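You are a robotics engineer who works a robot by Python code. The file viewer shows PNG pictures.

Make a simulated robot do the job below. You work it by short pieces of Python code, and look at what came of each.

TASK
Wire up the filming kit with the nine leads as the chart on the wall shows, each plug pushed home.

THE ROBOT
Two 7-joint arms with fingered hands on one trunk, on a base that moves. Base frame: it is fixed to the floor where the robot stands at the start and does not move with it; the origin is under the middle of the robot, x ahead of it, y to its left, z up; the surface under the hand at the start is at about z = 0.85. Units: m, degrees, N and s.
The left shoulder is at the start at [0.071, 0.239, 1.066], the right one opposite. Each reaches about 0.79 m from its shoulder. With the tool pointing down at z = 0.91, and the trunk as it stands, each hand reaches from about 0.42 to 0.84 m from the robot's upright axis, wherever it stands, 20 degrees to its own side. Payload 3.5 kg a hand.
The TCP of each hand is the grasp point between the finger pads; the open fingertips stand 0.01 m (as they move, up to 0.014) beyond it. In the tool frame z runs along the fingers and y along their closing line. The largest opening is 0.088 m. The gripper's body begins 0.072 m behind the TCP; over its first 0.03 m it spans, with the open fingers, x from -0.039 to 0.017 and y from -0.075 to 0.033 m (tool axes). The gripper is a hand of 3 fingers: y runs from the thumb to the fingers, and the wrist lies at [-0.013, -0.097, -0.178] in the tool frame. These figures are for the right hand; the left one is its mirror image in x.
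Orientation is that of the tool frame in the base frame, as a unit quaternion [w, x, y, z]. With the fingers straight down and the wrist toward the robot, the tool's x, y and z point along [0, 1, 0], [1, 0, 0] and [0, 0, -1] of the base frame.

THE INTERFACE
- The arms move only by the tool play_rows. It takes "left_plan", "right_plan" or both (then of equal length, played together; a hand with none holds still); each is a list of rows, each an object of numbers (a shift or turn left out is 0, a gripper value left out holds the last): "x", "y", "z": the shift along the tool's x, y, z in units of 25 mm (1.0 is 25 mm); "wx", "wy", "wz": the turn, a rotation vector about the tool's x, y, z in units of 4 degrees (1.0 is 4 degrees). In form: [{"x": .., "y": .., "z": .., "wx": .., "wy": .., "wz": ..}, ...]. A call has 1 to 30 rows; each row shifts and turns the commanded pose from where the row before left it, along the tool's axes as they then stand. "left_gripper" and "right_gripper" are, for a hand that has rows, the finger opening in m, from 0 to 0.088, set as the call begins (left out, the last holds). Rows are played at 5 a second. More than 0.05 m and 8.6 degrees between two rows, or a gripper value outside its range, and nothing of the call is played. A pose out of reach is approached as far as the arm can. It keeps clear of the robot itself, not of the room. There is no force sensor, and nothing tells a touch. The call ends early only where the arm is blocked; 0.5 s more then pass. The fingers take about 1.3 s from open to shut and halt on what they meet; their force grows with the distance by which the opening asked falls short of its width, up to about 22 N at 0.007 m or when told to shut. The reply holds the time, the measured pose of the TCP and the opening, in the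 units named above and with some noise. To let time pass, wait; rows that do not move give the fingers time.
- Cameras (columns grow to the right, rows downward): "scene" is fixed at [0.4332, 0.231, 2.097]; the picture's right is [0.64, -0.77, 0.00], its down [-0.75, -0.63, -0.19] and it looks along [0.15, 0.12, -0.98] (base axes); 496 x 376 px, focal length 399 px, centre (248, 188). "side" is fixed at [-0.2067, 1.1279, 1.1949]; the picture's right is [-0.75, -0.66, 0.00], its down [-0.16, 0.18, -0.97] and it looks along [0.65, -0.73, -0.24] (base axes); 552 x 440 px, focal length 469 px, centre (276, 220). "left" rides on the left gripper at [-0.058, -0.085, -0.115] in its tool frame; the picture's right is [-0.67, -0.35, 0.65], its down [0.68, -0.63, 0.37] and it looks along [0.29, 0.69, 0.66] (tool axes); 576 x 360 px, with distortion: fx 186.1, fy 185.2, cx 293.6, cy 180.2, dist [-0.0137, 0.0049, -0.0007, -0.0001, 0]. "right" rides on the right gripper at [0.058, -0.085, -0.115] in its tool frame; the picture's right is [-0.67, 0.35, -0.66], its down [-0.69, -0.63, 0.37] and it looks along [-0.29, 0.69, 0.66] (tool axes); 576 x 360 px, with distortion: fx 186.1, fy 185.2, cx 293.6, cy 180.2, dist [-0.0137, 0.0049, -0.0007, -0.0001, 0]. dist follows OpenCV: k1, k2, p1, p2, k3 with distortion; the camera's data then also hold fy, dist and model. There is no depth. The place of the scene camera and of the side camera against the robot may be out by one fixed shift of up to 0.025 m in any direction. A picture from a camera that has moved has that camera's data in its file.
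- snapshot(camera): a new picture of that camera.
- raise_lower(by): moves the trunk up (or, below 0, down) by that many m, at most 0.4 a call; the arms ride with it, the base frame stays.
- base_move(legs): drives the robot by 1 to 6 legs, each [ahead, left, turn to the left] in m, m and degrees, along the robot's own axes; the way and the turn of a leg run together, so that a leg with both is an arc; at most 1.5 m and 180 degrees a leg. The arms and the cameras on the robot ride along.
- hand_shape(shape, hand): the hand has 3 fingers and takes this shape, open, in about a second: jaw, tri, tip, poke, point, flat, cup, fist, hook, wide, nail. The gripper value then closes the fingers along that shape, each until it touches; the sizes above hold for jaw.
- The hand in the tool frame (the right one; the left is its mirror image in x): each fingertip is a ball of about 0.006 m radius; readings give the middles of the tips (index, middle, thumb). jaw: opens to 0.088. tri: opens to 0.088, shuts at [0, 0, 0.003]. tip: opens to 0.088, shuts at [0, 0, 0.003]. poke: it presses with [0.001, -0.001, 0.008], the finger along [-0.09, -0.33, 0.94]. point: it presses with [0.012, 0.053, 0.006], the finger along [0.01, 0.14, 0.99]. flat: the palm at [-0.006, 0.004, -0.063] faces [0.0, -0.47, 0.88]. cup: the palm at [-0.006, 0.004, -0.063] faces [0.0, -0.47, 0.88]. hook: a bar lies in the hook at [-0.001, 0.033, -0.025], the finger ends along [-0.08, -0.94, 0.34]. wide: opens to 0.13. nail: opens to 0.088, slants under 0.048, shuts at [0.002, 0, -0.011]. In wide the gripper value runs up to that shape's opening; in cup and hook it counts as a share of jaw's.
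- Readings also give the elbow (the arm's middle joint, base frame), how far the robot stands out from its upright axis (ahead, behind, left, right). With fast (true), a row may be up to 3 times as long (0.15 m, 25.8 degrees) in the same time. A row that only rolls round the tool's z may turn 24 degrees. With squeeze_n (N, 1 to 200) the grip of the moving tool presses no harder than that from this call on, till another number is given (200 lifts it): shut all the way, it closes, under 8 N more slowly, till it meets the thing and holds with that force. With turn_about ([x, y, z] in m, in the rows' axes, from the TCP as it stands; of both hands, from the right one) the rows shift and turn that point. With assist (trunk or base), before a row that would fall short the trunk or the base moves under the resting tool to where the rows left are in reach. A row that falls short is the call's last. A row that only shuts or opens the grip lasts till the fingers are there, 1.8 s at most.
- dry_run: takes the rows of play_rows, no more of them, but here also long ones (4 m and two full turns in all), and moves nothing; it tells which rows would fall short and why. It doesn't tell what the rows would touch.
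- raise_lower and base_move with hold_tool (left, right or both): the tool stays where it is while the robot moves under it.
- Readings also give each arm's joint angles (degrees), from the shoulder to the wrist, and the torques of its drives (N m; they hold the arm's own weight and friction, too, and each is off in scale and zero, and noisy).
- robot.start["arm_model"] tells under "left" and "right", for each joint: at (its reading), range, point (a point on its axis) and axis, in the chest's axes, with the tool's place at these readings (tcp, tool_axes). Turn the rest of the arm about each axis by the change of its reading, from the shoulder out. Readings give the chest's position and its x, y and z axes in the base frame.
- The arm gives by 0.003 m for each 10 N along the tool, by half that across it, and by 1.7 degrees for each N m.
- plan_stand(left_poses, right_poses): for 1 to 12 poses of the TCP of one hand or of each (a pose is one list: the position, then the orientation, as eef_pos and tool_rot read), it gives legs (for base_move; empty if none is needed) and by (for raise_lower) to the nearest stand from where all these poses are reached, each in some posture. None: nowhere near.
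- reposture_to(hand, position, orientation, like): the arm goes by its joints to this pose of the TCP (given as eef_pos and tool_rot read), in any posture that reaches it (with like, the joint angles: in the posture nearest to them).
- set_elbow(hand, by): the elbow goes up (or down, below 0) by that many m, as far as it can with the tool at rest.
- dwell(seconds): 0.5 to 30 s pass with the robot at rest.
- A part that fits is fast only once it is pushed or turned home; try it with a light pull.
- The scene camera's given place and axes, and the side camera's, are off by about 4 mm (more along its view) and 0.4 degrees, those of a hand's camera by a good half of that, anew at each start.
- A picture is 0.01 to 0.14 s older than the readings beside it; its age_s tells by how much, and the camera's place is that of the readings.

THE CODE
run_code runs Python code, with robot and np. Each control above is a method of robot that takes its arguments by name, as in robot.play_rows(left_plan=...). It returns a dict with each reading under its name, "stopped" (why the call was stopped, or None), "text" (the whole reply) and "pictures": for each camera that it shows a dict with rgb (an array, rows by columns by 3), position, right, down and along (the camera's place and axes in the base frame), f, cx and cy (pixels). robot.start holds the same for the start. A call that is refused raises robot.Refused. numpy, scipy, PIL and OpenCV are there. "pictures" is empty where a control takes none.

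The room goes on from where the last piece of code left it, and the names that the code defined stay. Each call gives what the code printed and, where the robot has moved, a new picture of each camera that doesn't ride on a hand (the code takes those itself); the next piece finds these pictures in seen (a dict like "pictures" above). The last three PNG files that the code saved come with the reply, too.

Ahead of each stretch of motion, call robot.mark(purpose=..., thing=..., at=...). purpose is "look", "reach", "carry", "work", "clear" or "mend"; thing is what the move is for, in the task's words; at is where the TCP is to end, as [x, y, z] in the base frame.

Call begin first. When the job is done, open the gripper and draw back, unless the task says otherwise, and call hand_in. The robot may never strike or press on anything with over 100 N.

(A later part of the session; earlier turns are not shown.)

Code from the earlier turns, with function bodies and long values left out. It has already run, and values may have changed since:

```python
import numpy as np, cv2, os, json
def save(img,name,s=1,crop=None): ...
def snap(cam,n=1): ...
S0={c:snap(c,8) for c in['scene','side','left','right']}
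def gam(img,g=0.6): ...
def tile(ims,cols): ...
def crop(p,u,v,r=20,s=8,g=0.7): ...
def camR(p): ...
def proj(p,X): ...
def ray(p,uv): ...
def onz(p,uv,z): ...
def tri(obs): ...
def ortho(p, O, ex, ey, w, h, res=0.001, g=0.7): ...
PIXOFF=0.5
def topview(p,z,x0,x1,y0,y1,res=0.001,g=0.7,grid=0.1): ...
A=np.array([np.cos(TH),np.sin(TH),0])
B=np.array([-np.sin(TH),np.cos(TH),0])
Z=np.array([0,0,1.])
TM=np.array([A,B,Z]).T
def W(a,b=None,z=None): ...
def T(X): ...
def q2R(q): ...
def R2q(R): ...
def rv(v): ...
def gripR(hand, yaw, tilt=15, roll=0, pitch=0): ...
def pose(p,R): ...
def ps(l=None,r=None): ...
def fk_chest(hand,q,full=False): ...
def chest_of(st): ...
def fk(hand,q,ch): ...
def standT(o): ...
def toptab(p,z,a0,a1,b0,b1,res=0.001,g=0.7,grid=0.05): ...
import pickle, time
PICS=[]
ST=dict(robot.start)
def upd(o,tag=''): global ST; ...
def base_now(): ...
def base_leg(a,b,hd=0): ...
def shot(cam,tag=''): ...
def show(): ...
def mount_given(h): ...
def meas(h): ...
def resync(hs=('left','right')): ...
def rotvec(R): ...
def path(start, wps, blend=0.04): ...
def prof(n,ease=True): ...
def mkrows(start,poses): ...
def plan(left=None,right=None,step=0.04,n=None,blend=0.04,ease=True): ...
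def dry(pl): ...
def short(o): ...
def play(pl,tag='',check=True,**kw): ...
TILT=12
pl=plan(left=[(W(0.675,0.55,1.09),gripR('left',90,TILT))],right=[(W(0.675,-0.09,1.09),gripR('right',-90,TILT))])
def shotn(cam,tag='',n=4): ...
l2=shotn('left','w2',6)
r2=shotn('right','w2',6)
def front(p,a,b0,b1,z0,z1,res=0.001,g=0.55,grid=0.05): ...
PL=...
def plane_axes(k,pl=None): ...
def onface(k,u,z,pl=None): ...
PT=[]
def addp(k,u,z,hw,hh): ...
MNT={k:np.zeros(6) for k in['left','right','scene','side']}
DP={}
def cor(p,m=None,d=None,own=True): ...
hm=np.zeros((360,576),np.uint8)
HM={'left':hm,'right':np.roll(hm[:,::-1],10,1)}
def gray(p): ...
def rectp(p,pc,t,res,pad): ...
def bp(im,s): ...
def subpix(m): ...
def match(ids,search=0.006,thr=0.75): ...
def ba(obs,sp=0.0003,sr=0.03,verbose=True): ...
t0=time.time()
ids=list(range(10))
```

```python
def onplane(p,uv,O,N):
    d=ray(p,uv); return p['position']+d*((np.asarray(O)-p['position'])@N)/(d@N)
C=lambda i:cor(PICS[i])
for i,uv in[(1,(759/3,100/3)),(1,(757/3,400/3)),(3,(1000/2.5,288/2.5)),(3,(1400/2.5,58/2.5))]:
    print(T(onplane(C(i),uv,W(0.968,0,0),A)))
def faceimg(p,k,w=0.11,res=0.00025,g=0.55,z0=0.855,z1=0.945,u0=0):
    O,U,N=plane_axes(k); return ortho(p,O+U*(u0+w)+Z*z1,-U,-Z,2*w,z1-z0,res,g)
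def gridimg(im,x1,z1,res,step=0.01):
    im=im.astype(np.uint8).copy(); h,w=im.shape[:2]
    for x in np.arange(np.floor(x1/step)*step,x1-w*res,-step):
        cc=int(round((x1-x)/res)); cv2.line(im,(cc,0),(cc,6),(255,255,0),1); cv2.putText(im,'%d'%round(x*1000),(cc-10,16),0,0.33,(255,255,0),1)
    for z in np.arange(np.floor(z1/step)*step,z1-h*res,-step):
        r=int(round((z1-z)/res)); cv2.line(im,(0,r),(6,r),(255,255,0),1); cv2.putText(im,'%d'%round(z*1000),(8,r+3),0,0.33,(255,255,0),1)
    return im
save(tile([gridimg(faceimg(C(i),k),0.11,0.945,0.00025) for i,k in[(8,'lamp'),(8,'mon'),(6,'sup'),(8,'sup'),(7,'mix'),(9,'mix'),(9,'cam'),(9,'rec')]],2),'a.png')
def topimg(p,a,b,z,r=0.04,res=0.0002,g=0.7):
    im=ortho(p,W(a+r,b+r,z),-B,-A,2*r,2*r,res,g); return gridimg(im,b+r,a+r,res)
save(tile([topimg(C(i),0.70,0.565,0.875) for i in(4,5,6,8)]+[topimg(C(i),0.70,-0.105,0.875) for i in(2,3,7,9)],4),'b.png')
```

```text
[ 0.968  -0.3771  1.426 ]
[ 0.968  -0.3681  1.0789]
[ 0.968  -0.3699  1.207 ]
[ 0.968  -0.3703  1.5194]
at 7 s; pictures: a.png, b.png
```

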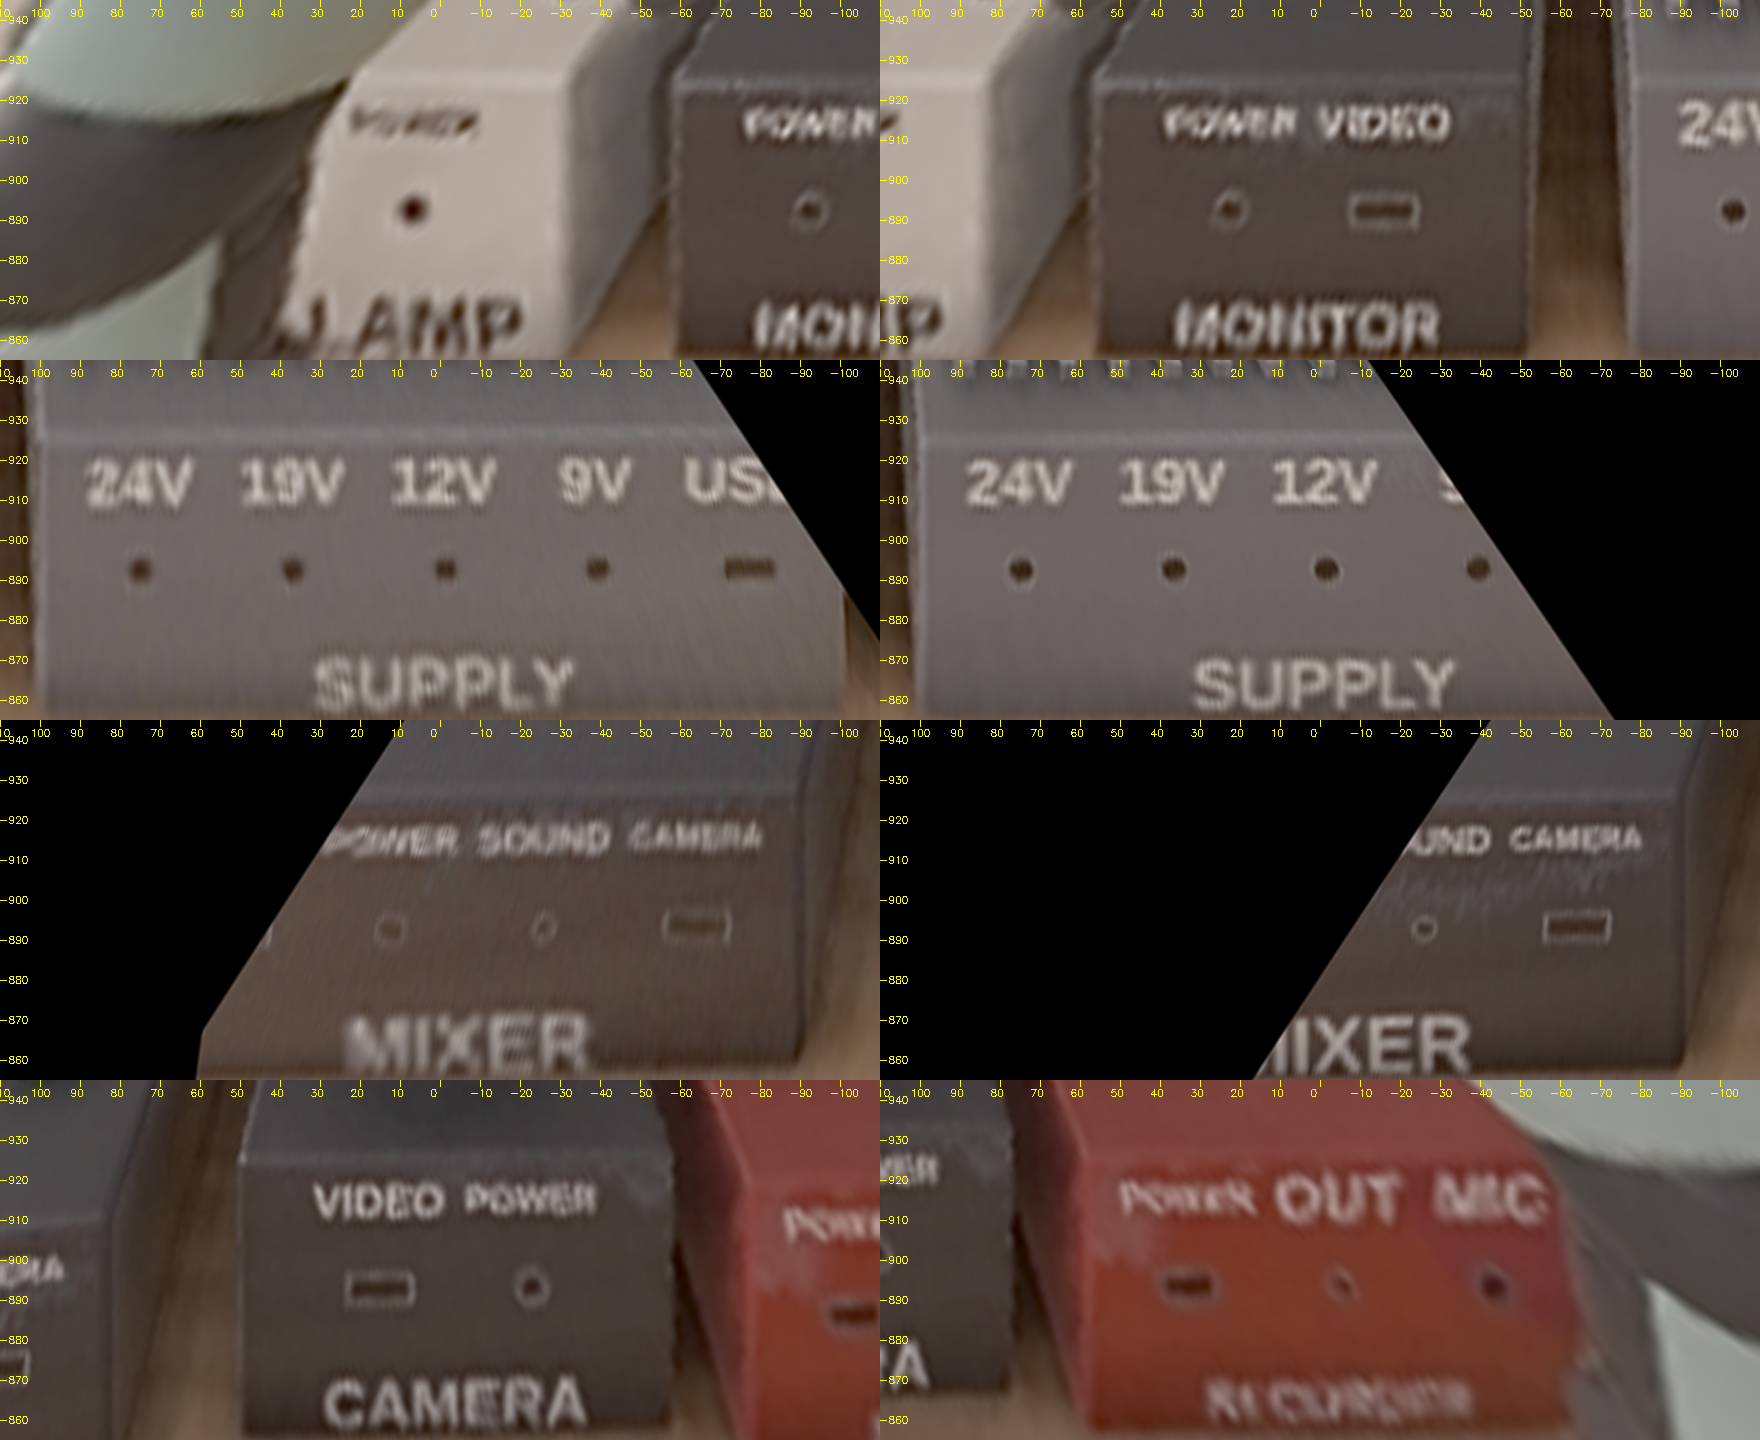

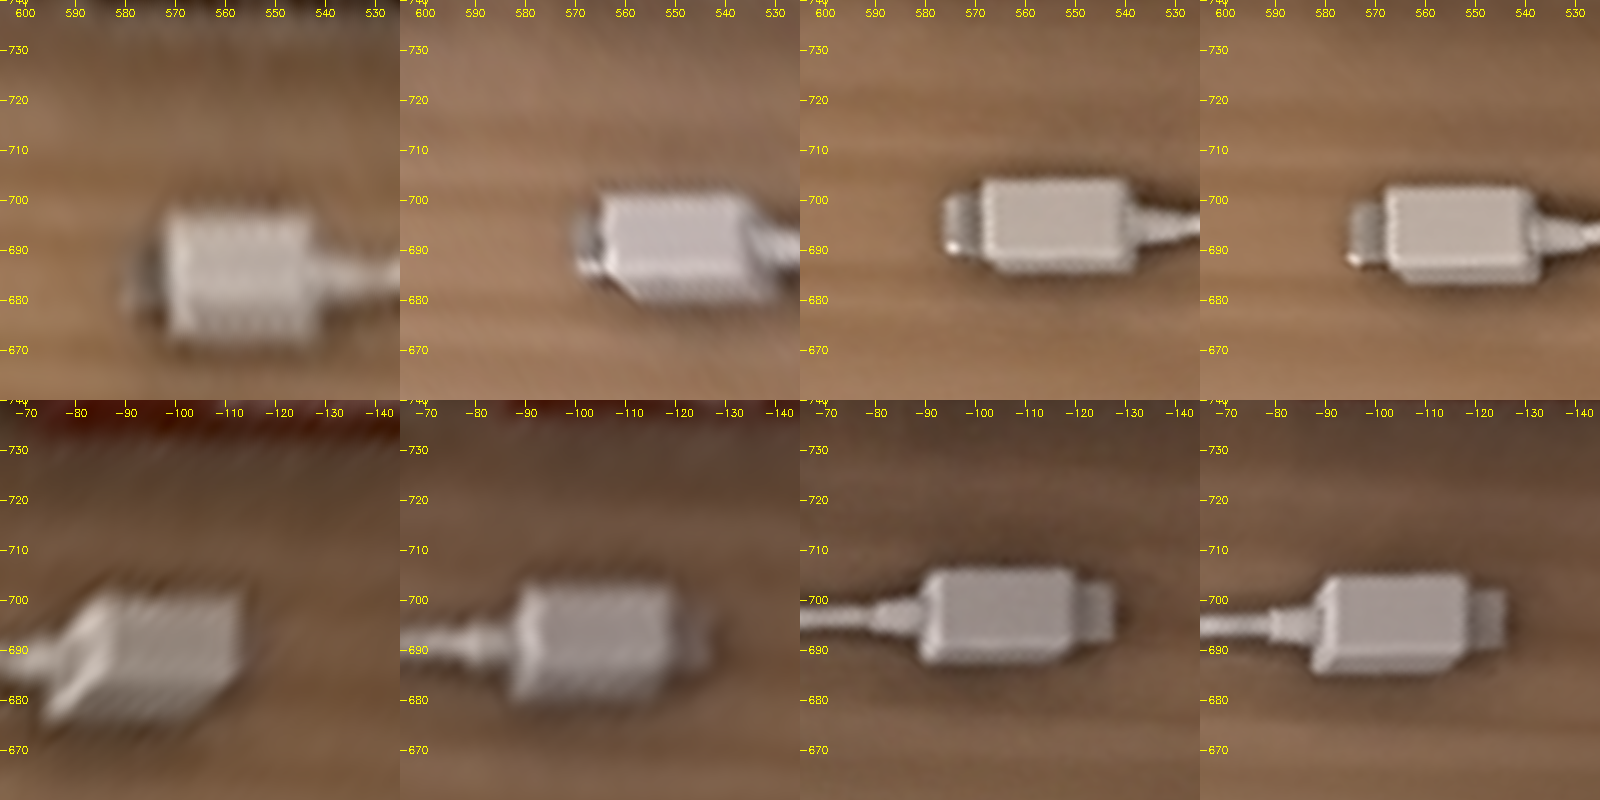

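```python
from scipy.ndimage import map_coordinates
import itertools
ZT=0.855
# plug frame: origin at the middle of the body's front face, x toward the tip, z up
DIM={'usb':dict(L=0.030,Wd=0.016,H=0.012,tl=0.010,tw=0.012,th=0.0045),'hdmi':dict(L=0.030,Wd=0.021,H=0.012,tl=0.010,tw=0.014,th=0.0045),
     'dc':dict(L=0.028,Wd=0.014,H=0.014,tl=0.010,tr=0.00275),'big':dict(L=0.028,Wd=0.016,H=0.016,tl=0.030,tr=0.0032),'mini':dict(L=0.028,Wd=0.014,H=0.014,tl=0.014,tr=0.00175)}
def box_sil(c,half,r,cam,step=0.0015,skipx=None):
    out=[]; h=np.asarray(half)-r; v=cam-c
    for ax in range(3):
        j,k=[i for i in range(3) if i!=ax]
        if skipx is not None and ax!=0: pass
        for sj in(-1,1):
            for sk in(-1,1):
                fj=sj*v[j]>half[j]; fk_=sk*v[k]>half[k]
                if fj==fk_: continue
                if skipx is not None and ax!=0 and (sj if j==0 else 0)==skipx: continue
                n=max(2,int(2*h[ax]/step))
                for t in np.linspace(-h[ax],h[ax],n+2)[1:-1]:
                    p=np.zeros(3); p[ax]=t;p[j]=sj*h[j];p[k]=sk*h[k]; e=np.eye(3)[ax]
                    nn=np.cross(e,v-p); nn/=np.linalg.norm(nn)
                    if nn[j]*sj+nn[k]*sk<0: nn=-nn
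                    out.append((c+p+nn*r,nn,e))
    return out
def hits_box(P,cam,c,half):
    d=cam-P; t1=(c-half-P)/d; t2=(c+half-P)/d
    lo=np.minimum(t1,t2).max(1); hi=np.maximum(t1,t2).min(1); return hi>lo
def plug_sil(kind,camL,D=None):
    D=D or DIM[kind]; cb=np.array([-D['L']/2,0,0]); hb=np.array([D['L'],D['Wd'],D['H']])/2
    body=box_sil(cb,hb,0.0012,camL)
    if 'tr' in D:
        ht=np.array([D['tl']/2,D['tr'],D['tr']]); tip=[]
        for t in np.arange(0.001,D['tl']-0.0012,0.001):
            p=np.array([t,0,0]); nn=np.cross([1,0,0],camL-p); nn/=np.linalg.norm(nn)
            for s in(-1,1): tip.append((p+s*nn*D['tr'],s*nn,np.array([1.,0,0])))
    else:
        ht=np.array([D['tl'],D['tw'],D['th']])/2; tip=box_sil(np.array([D['tl']/2,0,0]),ht,0.0003,camL,0.0012,skipx=-1)
    ct=np.array([D['tl']/2,0,0])
    Pb=np.array([b[0] for b in body]); ok=~hits_box(Pb,camL,ct,ht+0.0008)&~hits_box(Pb,camL,np.array([-D['L']-0.02,0,0]),np.array([0.02,0.0042,0.0042]))
    Pt=np.array([b[0] for b in tip]); okt=~hits_box(Pt,camL,cb,hb+0.0006)
    al=[b for b,o in zip(body,ok) if o]; nb=len(al); al+=[b for b,o in zip(tip,okt) if o]
    return np.array([b[0] for b in al]),np.array([b[1] for b in al]),np.array([b[2] for b in al]),np.arange(len(al))>=nb
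def sil_px(pc,kind,pos,R,D=None):
    P,N,E,it=plug_sil(kind,(pc['position']-pos)@R,D)
    Pw=pos+P@R.T; uv=proj(pc,Pw); e=proj(pc,Pw+E@R.T*0.001)-uv; n0=proj(pc,Pw+N@R.T*0.001)-uv
    n=np.stack([-e[:,1],e[:,0]],1); n/=np.linalg.norm(n,axis=1)[:,None]; n*=np.sign((n*n0).sum(1))[:,None]
    return P,uv,n,it
def chroma(p):
    if 'ch' not in p:
        im=np.log(p['rgb'].astype(np.float32)+12); m=im.mean(2,keepdims=True); p['ch']=np.concatenate([(im-m)*2.2,m],2)
    return p['ch']
def find_edges(p,uv,n,rng):
    s=np.arange(-rng-0.5,rng+0.51,0.25); pts=uv[:,None,:]+n[:,None,:]*s[None,:,None]-PIXOFF
    ch=chroma(p); f=np.stack([map_coordinates(ch[:,:,c],[pts[...,1],pts[...,0]],order=1,mode='nearest') for c in range(4)],2)
    g=np.linalg.norm(f[:,4:]-f[:,:-4],axis=2); ss=s[2:-2]
    gw=g*np.exp(-0.5*(ss/(rng*1.2))**2); k=gw.argmax(1); off=np.zeros(len(k))
    for i in range(len(k)):
        lo,hi=max(0,k[i]-4),min(len(ss),k[i]+5); w=np.maximum(g[i,lo:hi]-0.6*g[i,k[i]],0)+1e-9; off[i]=(w*ss[lo:hi]).sum()/w.sum()
    return off,g[np.arange(len(k)),k]
def flatpose(a,b,yaw,kind,zt=None,D=None): return W(a,b,(ZT if zt is None else zt)+(D or DIM[kind])['H']/2),TM@rv([0,0,yaw])
def overlay(p,pc,kind,pos,R,r=28,s=8,g=0.7,extra=None,mask=None):
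    c=proj(pc,pos-R[:,0]*0.008)[0]; u,v=int(round(c[0])),int(round(c[1])); im=crop(p,u,v,r,s,g).astype(np.uint8).copy()
    P,uv,n,it=sil_px(pc,kind,pos,R)
    for q,t in zip(uv,it):
        x=(q-[u-r,v-r])*s; cv2.circle(im,(int(x[0]),int(x[1])),1,(255,0,0) if t else (0,255,0),-1)
    if extra is not None:
        for q in extra:
            x=(q-[u-r,v-r])*s; cv2.drawMarker(im,(int(x[0]),int(x[1])),(0,255,255),cv2.MARKER_CROSS,9,1)
    return im
def fit_generic(items,x0,sig,build,rngs=(3,2,1.5,1,1),verbose=False,mu=None):
    # items: list of (pic, corrected cam, key, mask); build(x,key)->(kind,pos,R,D)
    x=np.array(x0,float); sig=np.array(sig,float); mu=x.copy() if mu is None else np.array(mu,float)
    for rng in rngs:
        obs=[]
        for p,pc,key,mask in items:
            kind,pos,R,D=build(x,key); P,uv,n,it=sil_px(pc,kind,pos,R,D); off,g=find_edges(p,uv,n,rng)
            H,Wd=p['rgb'].shape[:2]; ok=(uv[:,0]>3)&(uv[:,1]>3)&(uv[:,0]<Wd-3)&(uv[:,1]<H-3)&(g>0.06)
            if mask is not None: ok&=mask[np.clip(uv[:,1].astype(int),0,H-1),np.clip(uv[:,0].astype(int),0,Wd-1)]==0
            obs.append((P[ok],uv[ok]+n[ok]*off[ok,None],n[ok],it[ok],dict(D or DIM[kind]),np.minimum(g[ok]/0.3,1)))
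        def res(x):
            r=[]
            for (p,pc,key,mask),(P,t,n,it,D0,w) in zip(items,obs):
                if len(P)==0: continue
                kind,pos,R,D=build(x,key); D=D or DIM[kind]
                sb=np.array([D[k]/D0[k] for k in('L','Wd','H')]); s2=np.array([D[k]/D0[k] for k in(('tl','tr','tr') if 'tr' in D else('tl','tw','th'))])
                Q=P*np.where(it[:,None],s2,sb); r.append(((proj(pc,pos+Q@R.T)-t)*n).sum(1)*w/0.5)
            return np.concatenate(r)
        for k in range(3):
            r=res(x); J=np.array([(res(x+np.eye(len(x))[a]*sig[a]*1e-3)-r)/(sig[a]*1e-3) for a in range(len(x))]).T
            w=1/(1+(r/(0.7*rng))**2); Hs=J.T@(J*w[:,None])+np.diag(1/sig**2); x=x-np.linalg.solve(Hs,J.T@(w*r)+(x-mu)/sig**2)
    r=res(x); return x,np.sqrt(np.diag(np.linalg.inv(Hs))),np.median(np.abs(r))*0.5,len(r)
KIND={'white':'usb','teal':'hdmi','blue':'hdmi','purple':'big','green':'mini','yellow':'dc','pink':'dc','red':'dc','orange':'dc'}
shot('scene','w2')
for i in (0,): pass
save(toptab(C(0),0.866,0.28,1.0,-0.4,0.8,0.0008,0.7),'a.png'); save(toptab(C(10),0.866,0.28,1.0,-0.4,0.8,0.0008,0.7),'b.png')
```

```text
at 7 s; pictures: a.png, b.png
```

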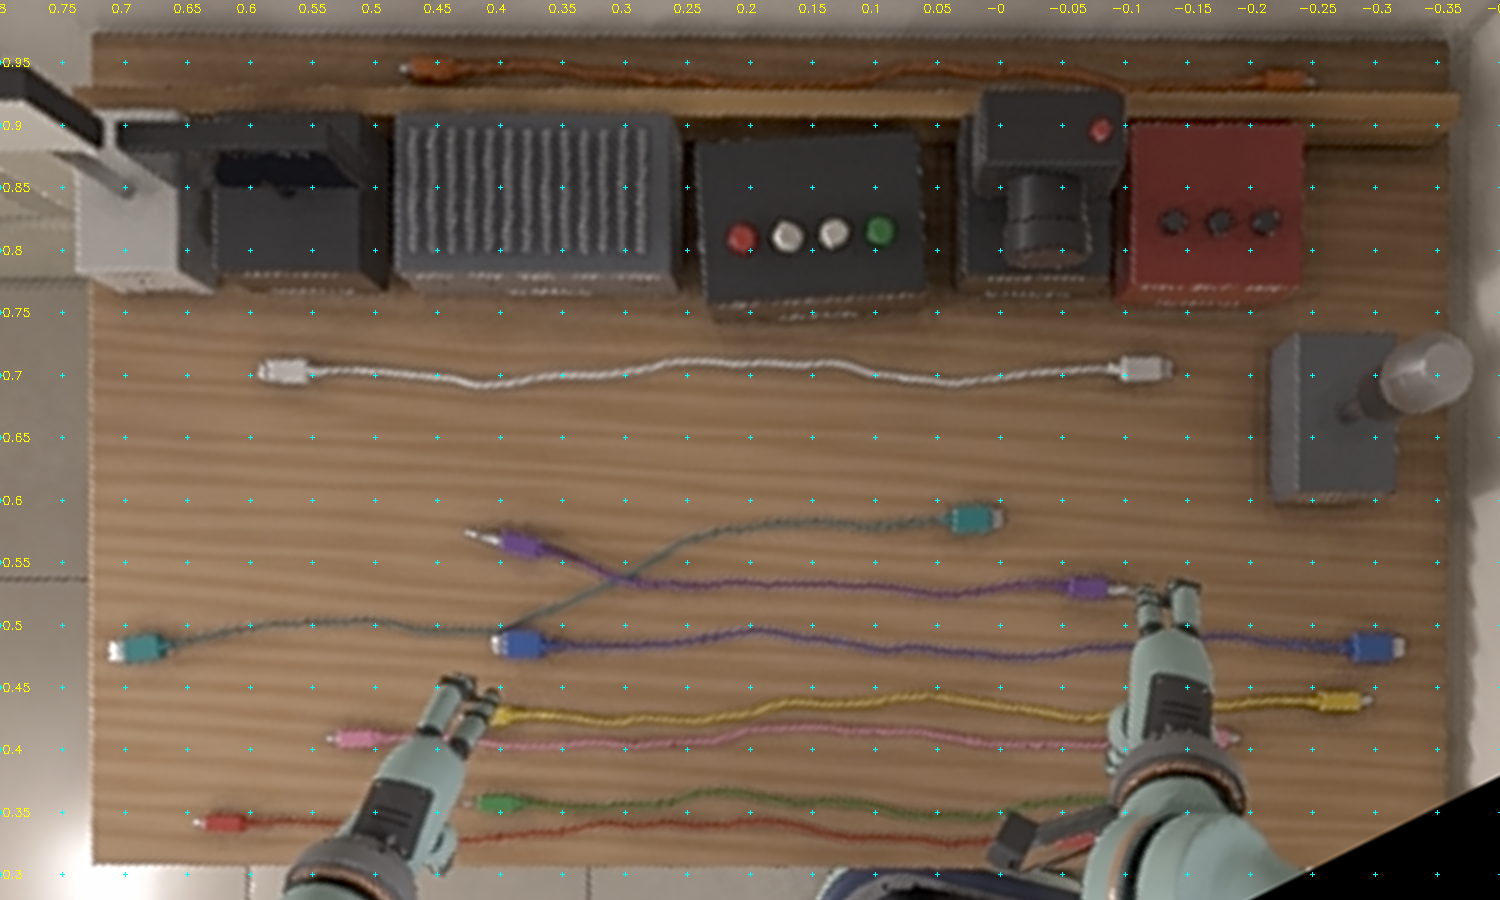

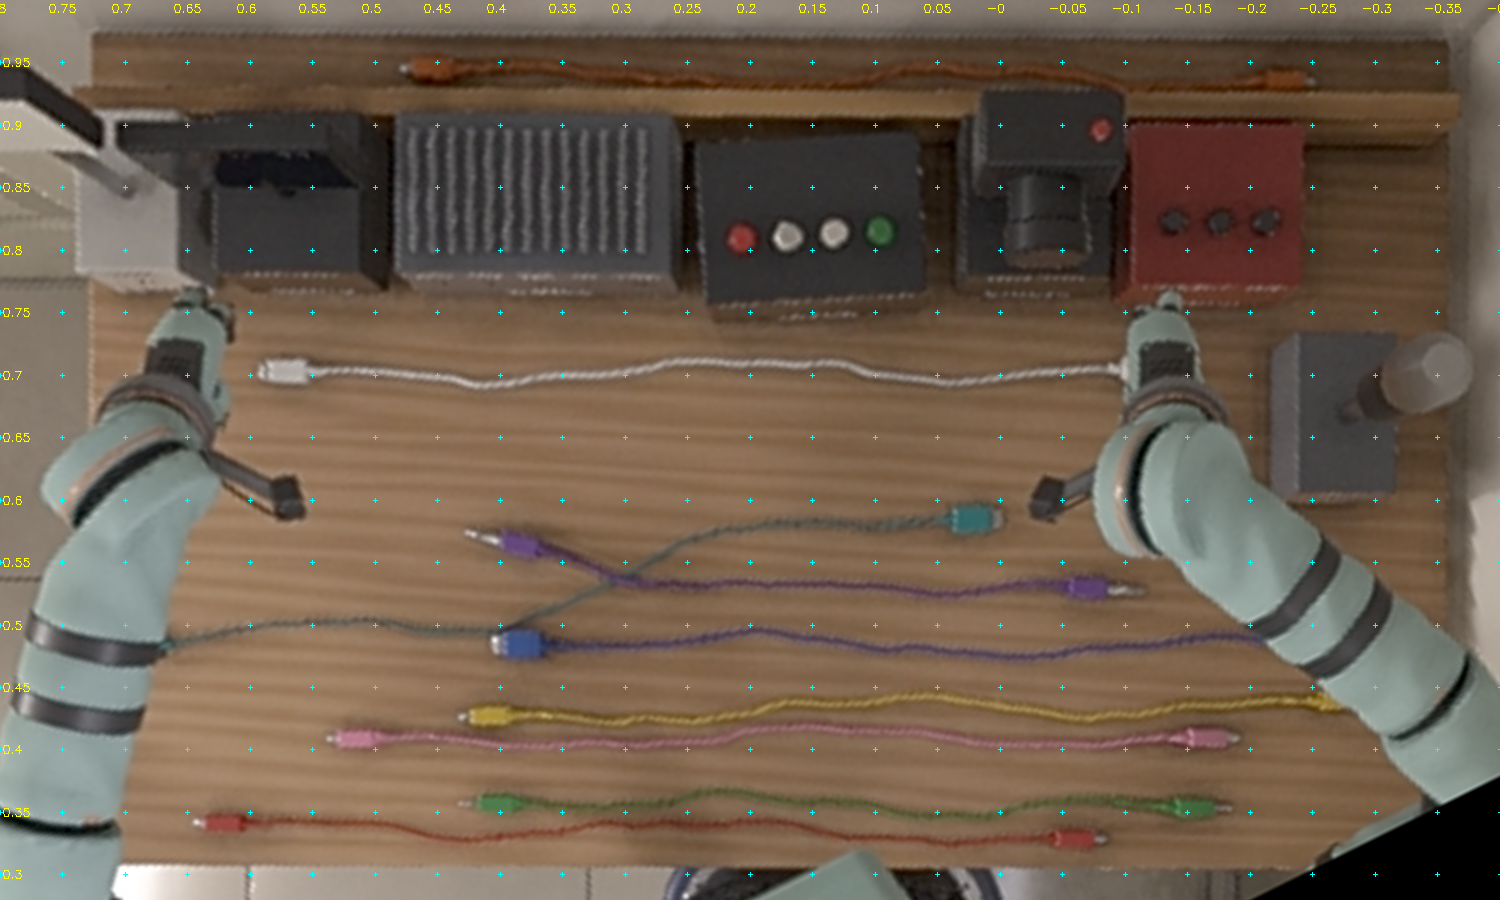

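```python
PLUG={'whiteL':[0.7005,0.571,90],'whiteR':[0.701,-0.122,-90],'tealL':[0.482,0.688,94],'tealR':[0.583,0.010,-88],'purpleL':[0.568,0.397,76],'purpleR':[0.530,-0.080,-94],
'blueL':[0.486,0.394,88],'blueR':[0.484,-0.303,-90],'yellowL':[0.429,0.418,90],'yellowR':[0.441,-0.277,-90],'pinkL':[0.412,0.524,90],'pinkR':[0.412,-0.172,-90],
'greenL':[0.360,0.414,90],'greenR':[0.357,-0.161,-90],'redL':[0.345,0.625,90],'redR':[0.335,-0.068,-90]}
def visible(i,X,m=12):
    p=PICS[i]; pc=C(i); 
    if (X-pc['position'])@pc['along']<0.03: return False
    u,v=proj(pc,X)[0]; H,Wd=p['rgb'].shape[:2]
    if not(m<u<Wd-m and m<v<H-m): return False
    if p['cam'] in HM and HM[p['cam']][max(0,int(v)-3):int(v)+4,max(0,int(u)-3):int(u)+4].any(): return False
    return True
def fit_flat(name,ids,rngs=(4,3,2,1.5,1),sig=(0.01,0.01,6)):
    kind=KIND[name[:-1]]; pos,R=flatpose(*PLUG[name],kind)
    items=[(PICS[i],C(i),name,None) for i in ids if visible(i,pos-R[:,0]*0.012)]
    x,sd,med,n=fit_generic(items,PLUG[name],sig,lambda x,k:(kind,*flatpose(*x,kind),None),rngs)
    return x,sd,med,items
ims=[]; ITEMS={}
for name in PLUG:
    x,sd,med,items=fit_flat(name,range(1,10)); PLUG[name]=list(x); ITEMS[name]=items
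    print(name,x,np.round(sd*[1e3,1e3,1],2),round(med,2),[it[0]['id'] for it in items])
    kind=KIND[name[:-1]]
    best=sorted(items,key=lambda it:np.linalg.norm(it[1]['position']-W(x[0],x[1],ZT))/it[1]['f'])[:3]
    ims+=[overlay(it[0],it[1],kind,*flatpose(*x,kind),r=20,s=6) for it in best]+[np.zeros((240,240,3))]*(3-len(best))
save(tile(ims[:24],6),'a.png'); save(tile(ims[24:],6),'b.png')
```

```text
whiteL [ 0.6993  0.5709 88.9891] [0.11 0.16 0.42] 0.23 [1, 4, 5, 6, 8]
whiteR [  0.702   -0.1222 -87.9546] [0.12 0.16 0.44] 0.17 [1, 2, 3, 7, 9]
tealL [ 0.4812  0.6869 95.0937] [0.2  0.24 0.78] 0.48 [1, 2, 4]
tealR [  0.5848   0.0102 -85.1503] [0.23 0.2  0.82] 0.44 [1, 2, 3]
purpleL [ 0.5663  0.39   78.1425] [0.1  0.17 0.31] 0.37 [1, 2, 4, 5]
purpleR [  0.5299  -0.0796 -94.1383] [0.04 0.11 0.14] 0.28 [1, 2, 3, 5, 7]
blueL [ 0.4865  0.3895 89.5681] [0.11 0.15 0.41] 0.27 [1, 2, 4, 5]
blueR [  0.4827  -0.2917 -83.3382] [0.74 2.   1.88] 0.34 [1]
yellowL [ 0.4302  0.4138 92.12  ] [0.12 0.22 0.42] 0.24 [1, 2, 4, 5]
yellowR [  0.45    -0.2801 -94.0811] [0.81 1.96 3.05] 0.21 [1]
pinkL [ 0.4123  0.5192 91.4052] [0.18 0.31 0.69] 0.48 [1, 2, 4]
pinkR [  0.4132  -0.1741 -88.92  ] [0.2  0.67 0.69] 0.24 [1, 3]
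greenL [ 0.3616  0.41   90.5181] [0.09 0.24 0.38] 0.48 [1, 2, 4]
greenR [  0.3583  -0.1631 -91.8126] [0.14 0.5  0.51] 0.34 [1, 3]
redL [ 0.3468  0.6228 88.9725] [0.19 0.39 0.78] 0.33 [1, 4]
redR [  0.3342  -0.0709 -93.0265] [0.13 0.32 0.54] 0.27 [1, 3]
at 7 s; pictures: a.png, b.png
```

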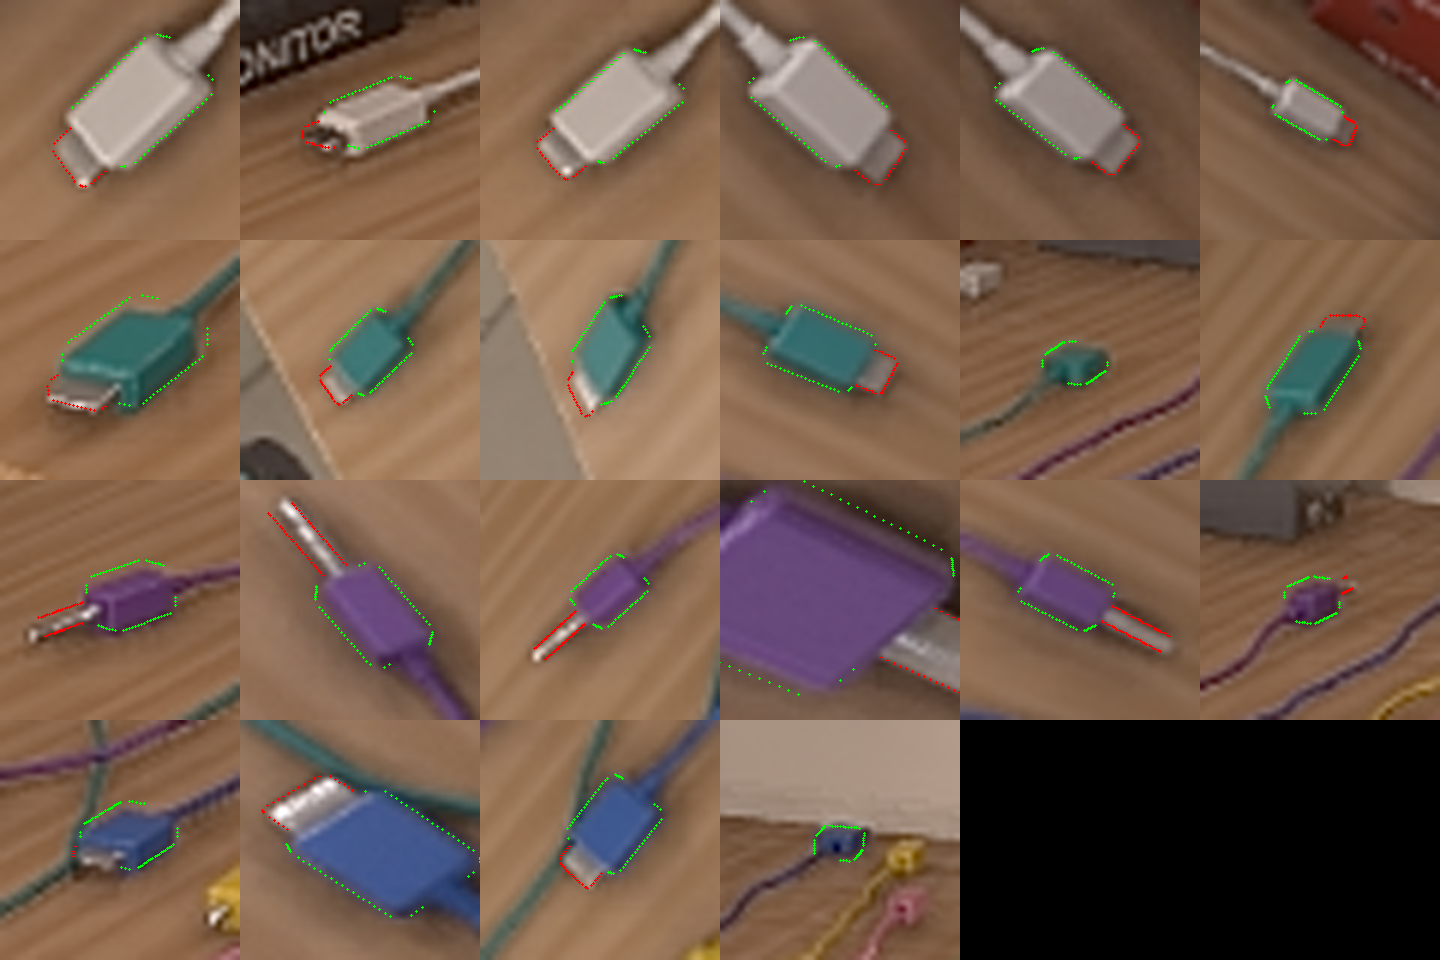

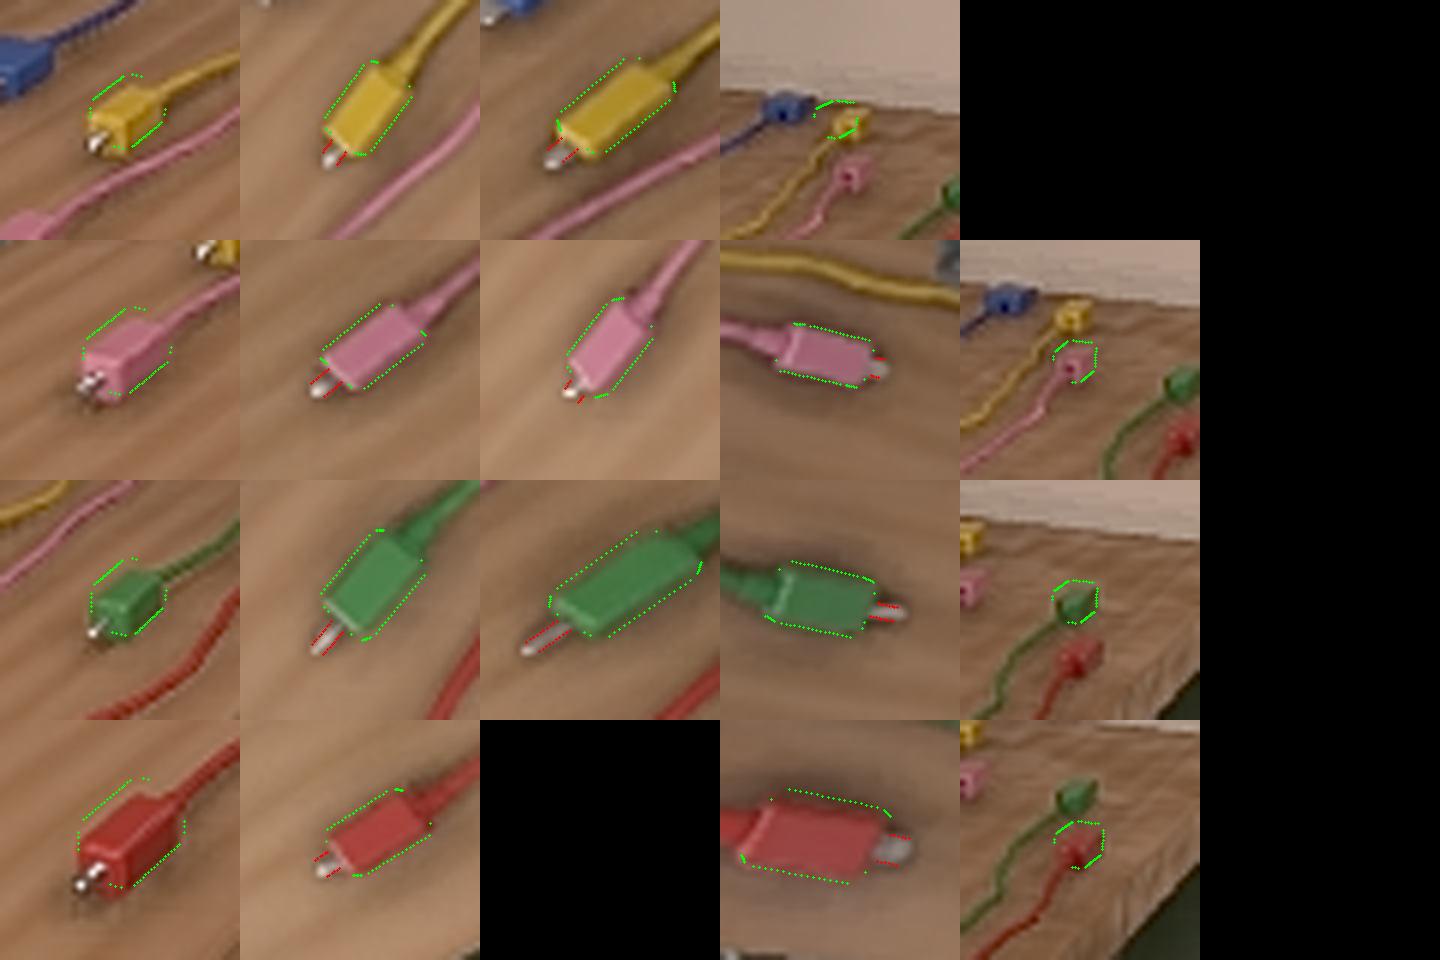

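```python
def fit_dims(kind,names,ids=None):
    keys=list(DIM[kind]); nk=len(keys)
    def build(x,nm):
        D=dict(zip(keys,x[:nk])); i=names.index(nm); return (kind,*flatpose(*x[nk+1+3*i:nk+4+3*i],kind,x[nk],D),D)
    items=[it for nm in names for it in ITEMS[nm] if it[0]['cam']!='side' or nm[-1]=='L']
    items=[(it[0],C(it[0]['id']),it[2],it[3]) for it in items]
    x0=[DIM[kind][k] for k in keys]+[ZT]+[v for nm in names for v in PLUG[nm]]
    sig=[0.003 if k in('L','Wd','H') else 0.001 if k=='tl' else 0.0003 for k in keys]+[0.003]+[0.005,0.005,4]*len(names)
    x,sd,med,n=fit_generic(items,x0,sig,build,(3,2,2,1.5,1.5,1,1))
    print(kind,{k:round(v*1000,1) for k,v in zip(keys,x)},'zt',round(x[nk],4),np.round(sd[:nk+1]*1000,2),round(med,2))
    return x,keys
for kind,names in[('usb',['whiteL','whiteR']),('hdmi',['tealL','tealR','blueL']),('dc',['yellowL','pinkL','pinkR','redL','redR']),('big',['purpleL','purpleR']),('mini',['greenL','greenR'])]:
    x,keys=fit_dims(kind,names); nk=len(keys)
    for k,v in zip(keys,x):
        if k in('L','Wd','H'): DIM[kind][k]=float(v)
    for i,nm in enumerate(names): PLUG[nm]=list(x[nk+1+3*i:nk+4+3*i]); print('   ',nm,np.round(PLUG[nm],4))
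```

```text
usb {'L': np.float64(29.5), 'Wd': np.float64(16.8), 'H': np.float64(10.9), 'tl': np.float64(9.1), 'tw': np.float64(11.7), 'th': np.float64(4.1)} zt 0.8541 [0.31 0.19 0.35 0.28 0.2  0.27 0.24] 0.13
    whiteL [ 0.7     0.5717 89.2427]
    whiteR [  0.7027  -0.1233 -88.3094]
hdmi {'L': np.float64(29.4), 'Wd': np.float64(20.3), 'H': np.float64(8.9), 'tl': np.float64(9.3), 'tw': np.float64(13.8), 'th': np.float64(4.0)} zt 0.8545 [0.33 0.2  0.34 0.31 0.2  0.26 0.22] 0.18
    tealL [ 0.4818  0.6868 96.2684]
    tealR [  0.5854   0.0099 -87.6349]
    blueL [ 0.4867  0.3895 89.3079]
dc {'L': np.float64(28.7), 'Wd': np.float64(13.0), 'H': np.float64(10.8), 'tl': np.float64(10.0), 'tr': np.float64(2.5)} zt 0.854 [0.4  0.12 0.31 1.   0.11 0.22] 0.21
    yellowL [ 0.4307  0.4133 90.9867]
    pinkL [ 0.4131  0.52   91.3018]
    pinkR [  0.4131  -0.1758 -89.8006]
    redL [ 0.3469  0.6235 89.1869]
    redR [  0.3337  -0.0724 -91.0798]
big {'L': np.float64(29.4), 'Wd': np.float64(14.8), 'H': np.float64(14.0), 'tl': np.float64(30.0), 'tr': np.float64(3.2)} zt 0.8543 [0.21 0.11 0.35 1.   0.04 0.22] 0.22
    purpleL [ 0.5673  0.3907 77.1765]
    purpleR [  0.5297  -0.0807 -94.1291]
mini {'L': np.float64(28.7), 'Wd': np.float64(12.1), 'H': np.float64(10.5), 'tl': np.float64(14.0), 'tr': np.float64(1.6)} zt 0.8538 [0.55 0.16 0.5  1.   0.1  0.35] 0.1
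    greenL [ 0.3621  0.4096 89.8321]
    greenR [  0.3581  -0.1652 -90.0257]
at 7 s; pictures: none, as the robot has not moved
```

```python
ZT=0.8542
print(PLUG)
def zoom(i,x0,y0,x1,y1,s=6,g=0.6,step=10):
    p=PICS[i] if isinstance(i,int) else i
    im=np.clip(cv2.resize(gam(p,g)[y0:y1,x0:x1],None,fx=s,fy=s,interpolation=cv2.INTER_CUBIC),0,255).astype(np.uint8).copy()
    for x in range((x0//step+1)*step,x1,step): cv2.line(im,((x-x0)*s,0),((x-x0)*s,6),(255,255,0),1); cv2.putText(im,str(x),((x-x0)*s-12,18),0,0.38,(255,255,0),1)
    for y in range((y0//step+1)*step,y1,step): cv2.line(im,(0,(y-y0)*s),(6,(y-y0)*s),(255,255,0),1); cv2.putText(im,str(y),(8,(y-y0)*s+4),0,0.38,(255,255,0),1)
    return im
save(tile([zoom(9,210,230,450,360,4),zoom(5,300,240,450,350,5),zoom(1,200,115,350,220,5),zoom(7,200,200,440,360,4)],2),'a.png')
save(tile([zoom(9,180,20,340,180,4),zoom(7,180,20,340,180,4),zoom(3,190,60,320,190,5),zoom(2,290,0,430,110,5)],2),'b.png')
```

```text
{'whiteL': [np.float64(0.7000245204360597), np.float64(0.571734275005473), np.float64(89.24272442472616)], 'whiteR': [np.float64(0.702696411618221), np.float64(-0.12330163588312895), np.float64(-88.30935676392637)], 'tealL': [np.float64(0.4817580051951497), np.float64(0.6868221280062237), np.float64(96.26843297593257)], 'tealR': [np.float64(0.58539097627184), np.float64(0.00985584010773772), np.float64(-87.6349164204937)], 'purpleL': [np.float64(0.5672895057642783), np.float64(0.390695060762353), np.float64(77.17650443258525)], 'purpleR': [np.float64(0.5297011065897868), np.float64(-0.08073727187739112), np.float64(-94.12905769066157)], 'blueL': [np.float64(0.48668832583281857), np.float64(0.3895299297415093), np.float64(89.30791995659177)], 'blueR': [np.float64(0.48265609452161357), np.float64(-0.2917365182796954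), np.float64(-83.33821121691967)], 'yellowL': [np.float64(0.43065644211634313), np.float64(0.4133453878916512), np.float64(90.9866806772781)], 'yellowR': [np.float64(0.44999474955808794), np.float64(-0.28009875770526127), np.float64(-94.08106902209589)], 'pinkL': [np.float64(0.41309744038833623), np.float64(0.5199943685609019), np.float64(91.3017915090424)], 'pinkR': [np.float64(0.4131005124278521), np.float64(-0.1758424108347561), np.float64(-89.80060883839008)], 'greenL': [np.float64(0.36213701915429386), np.float64(0.40958654541898465), np.float64(89.83205145462168)], 'greenR': [np.float64(0.3580986415116674), np.float64(-0.16515956358229547), np.float64(-90.0257302287816)], 'redL': [np.float64(0.3469391636145909), np.float64(0.6234656043140591), np.float64(89.18694058468229)], 'redR': [np.float64(0.3337047201291787), np.float64(-0.07243906762788825), np.float64(-91.07980006102154)]}
at 7 s; pictures: a.png, b.png
```

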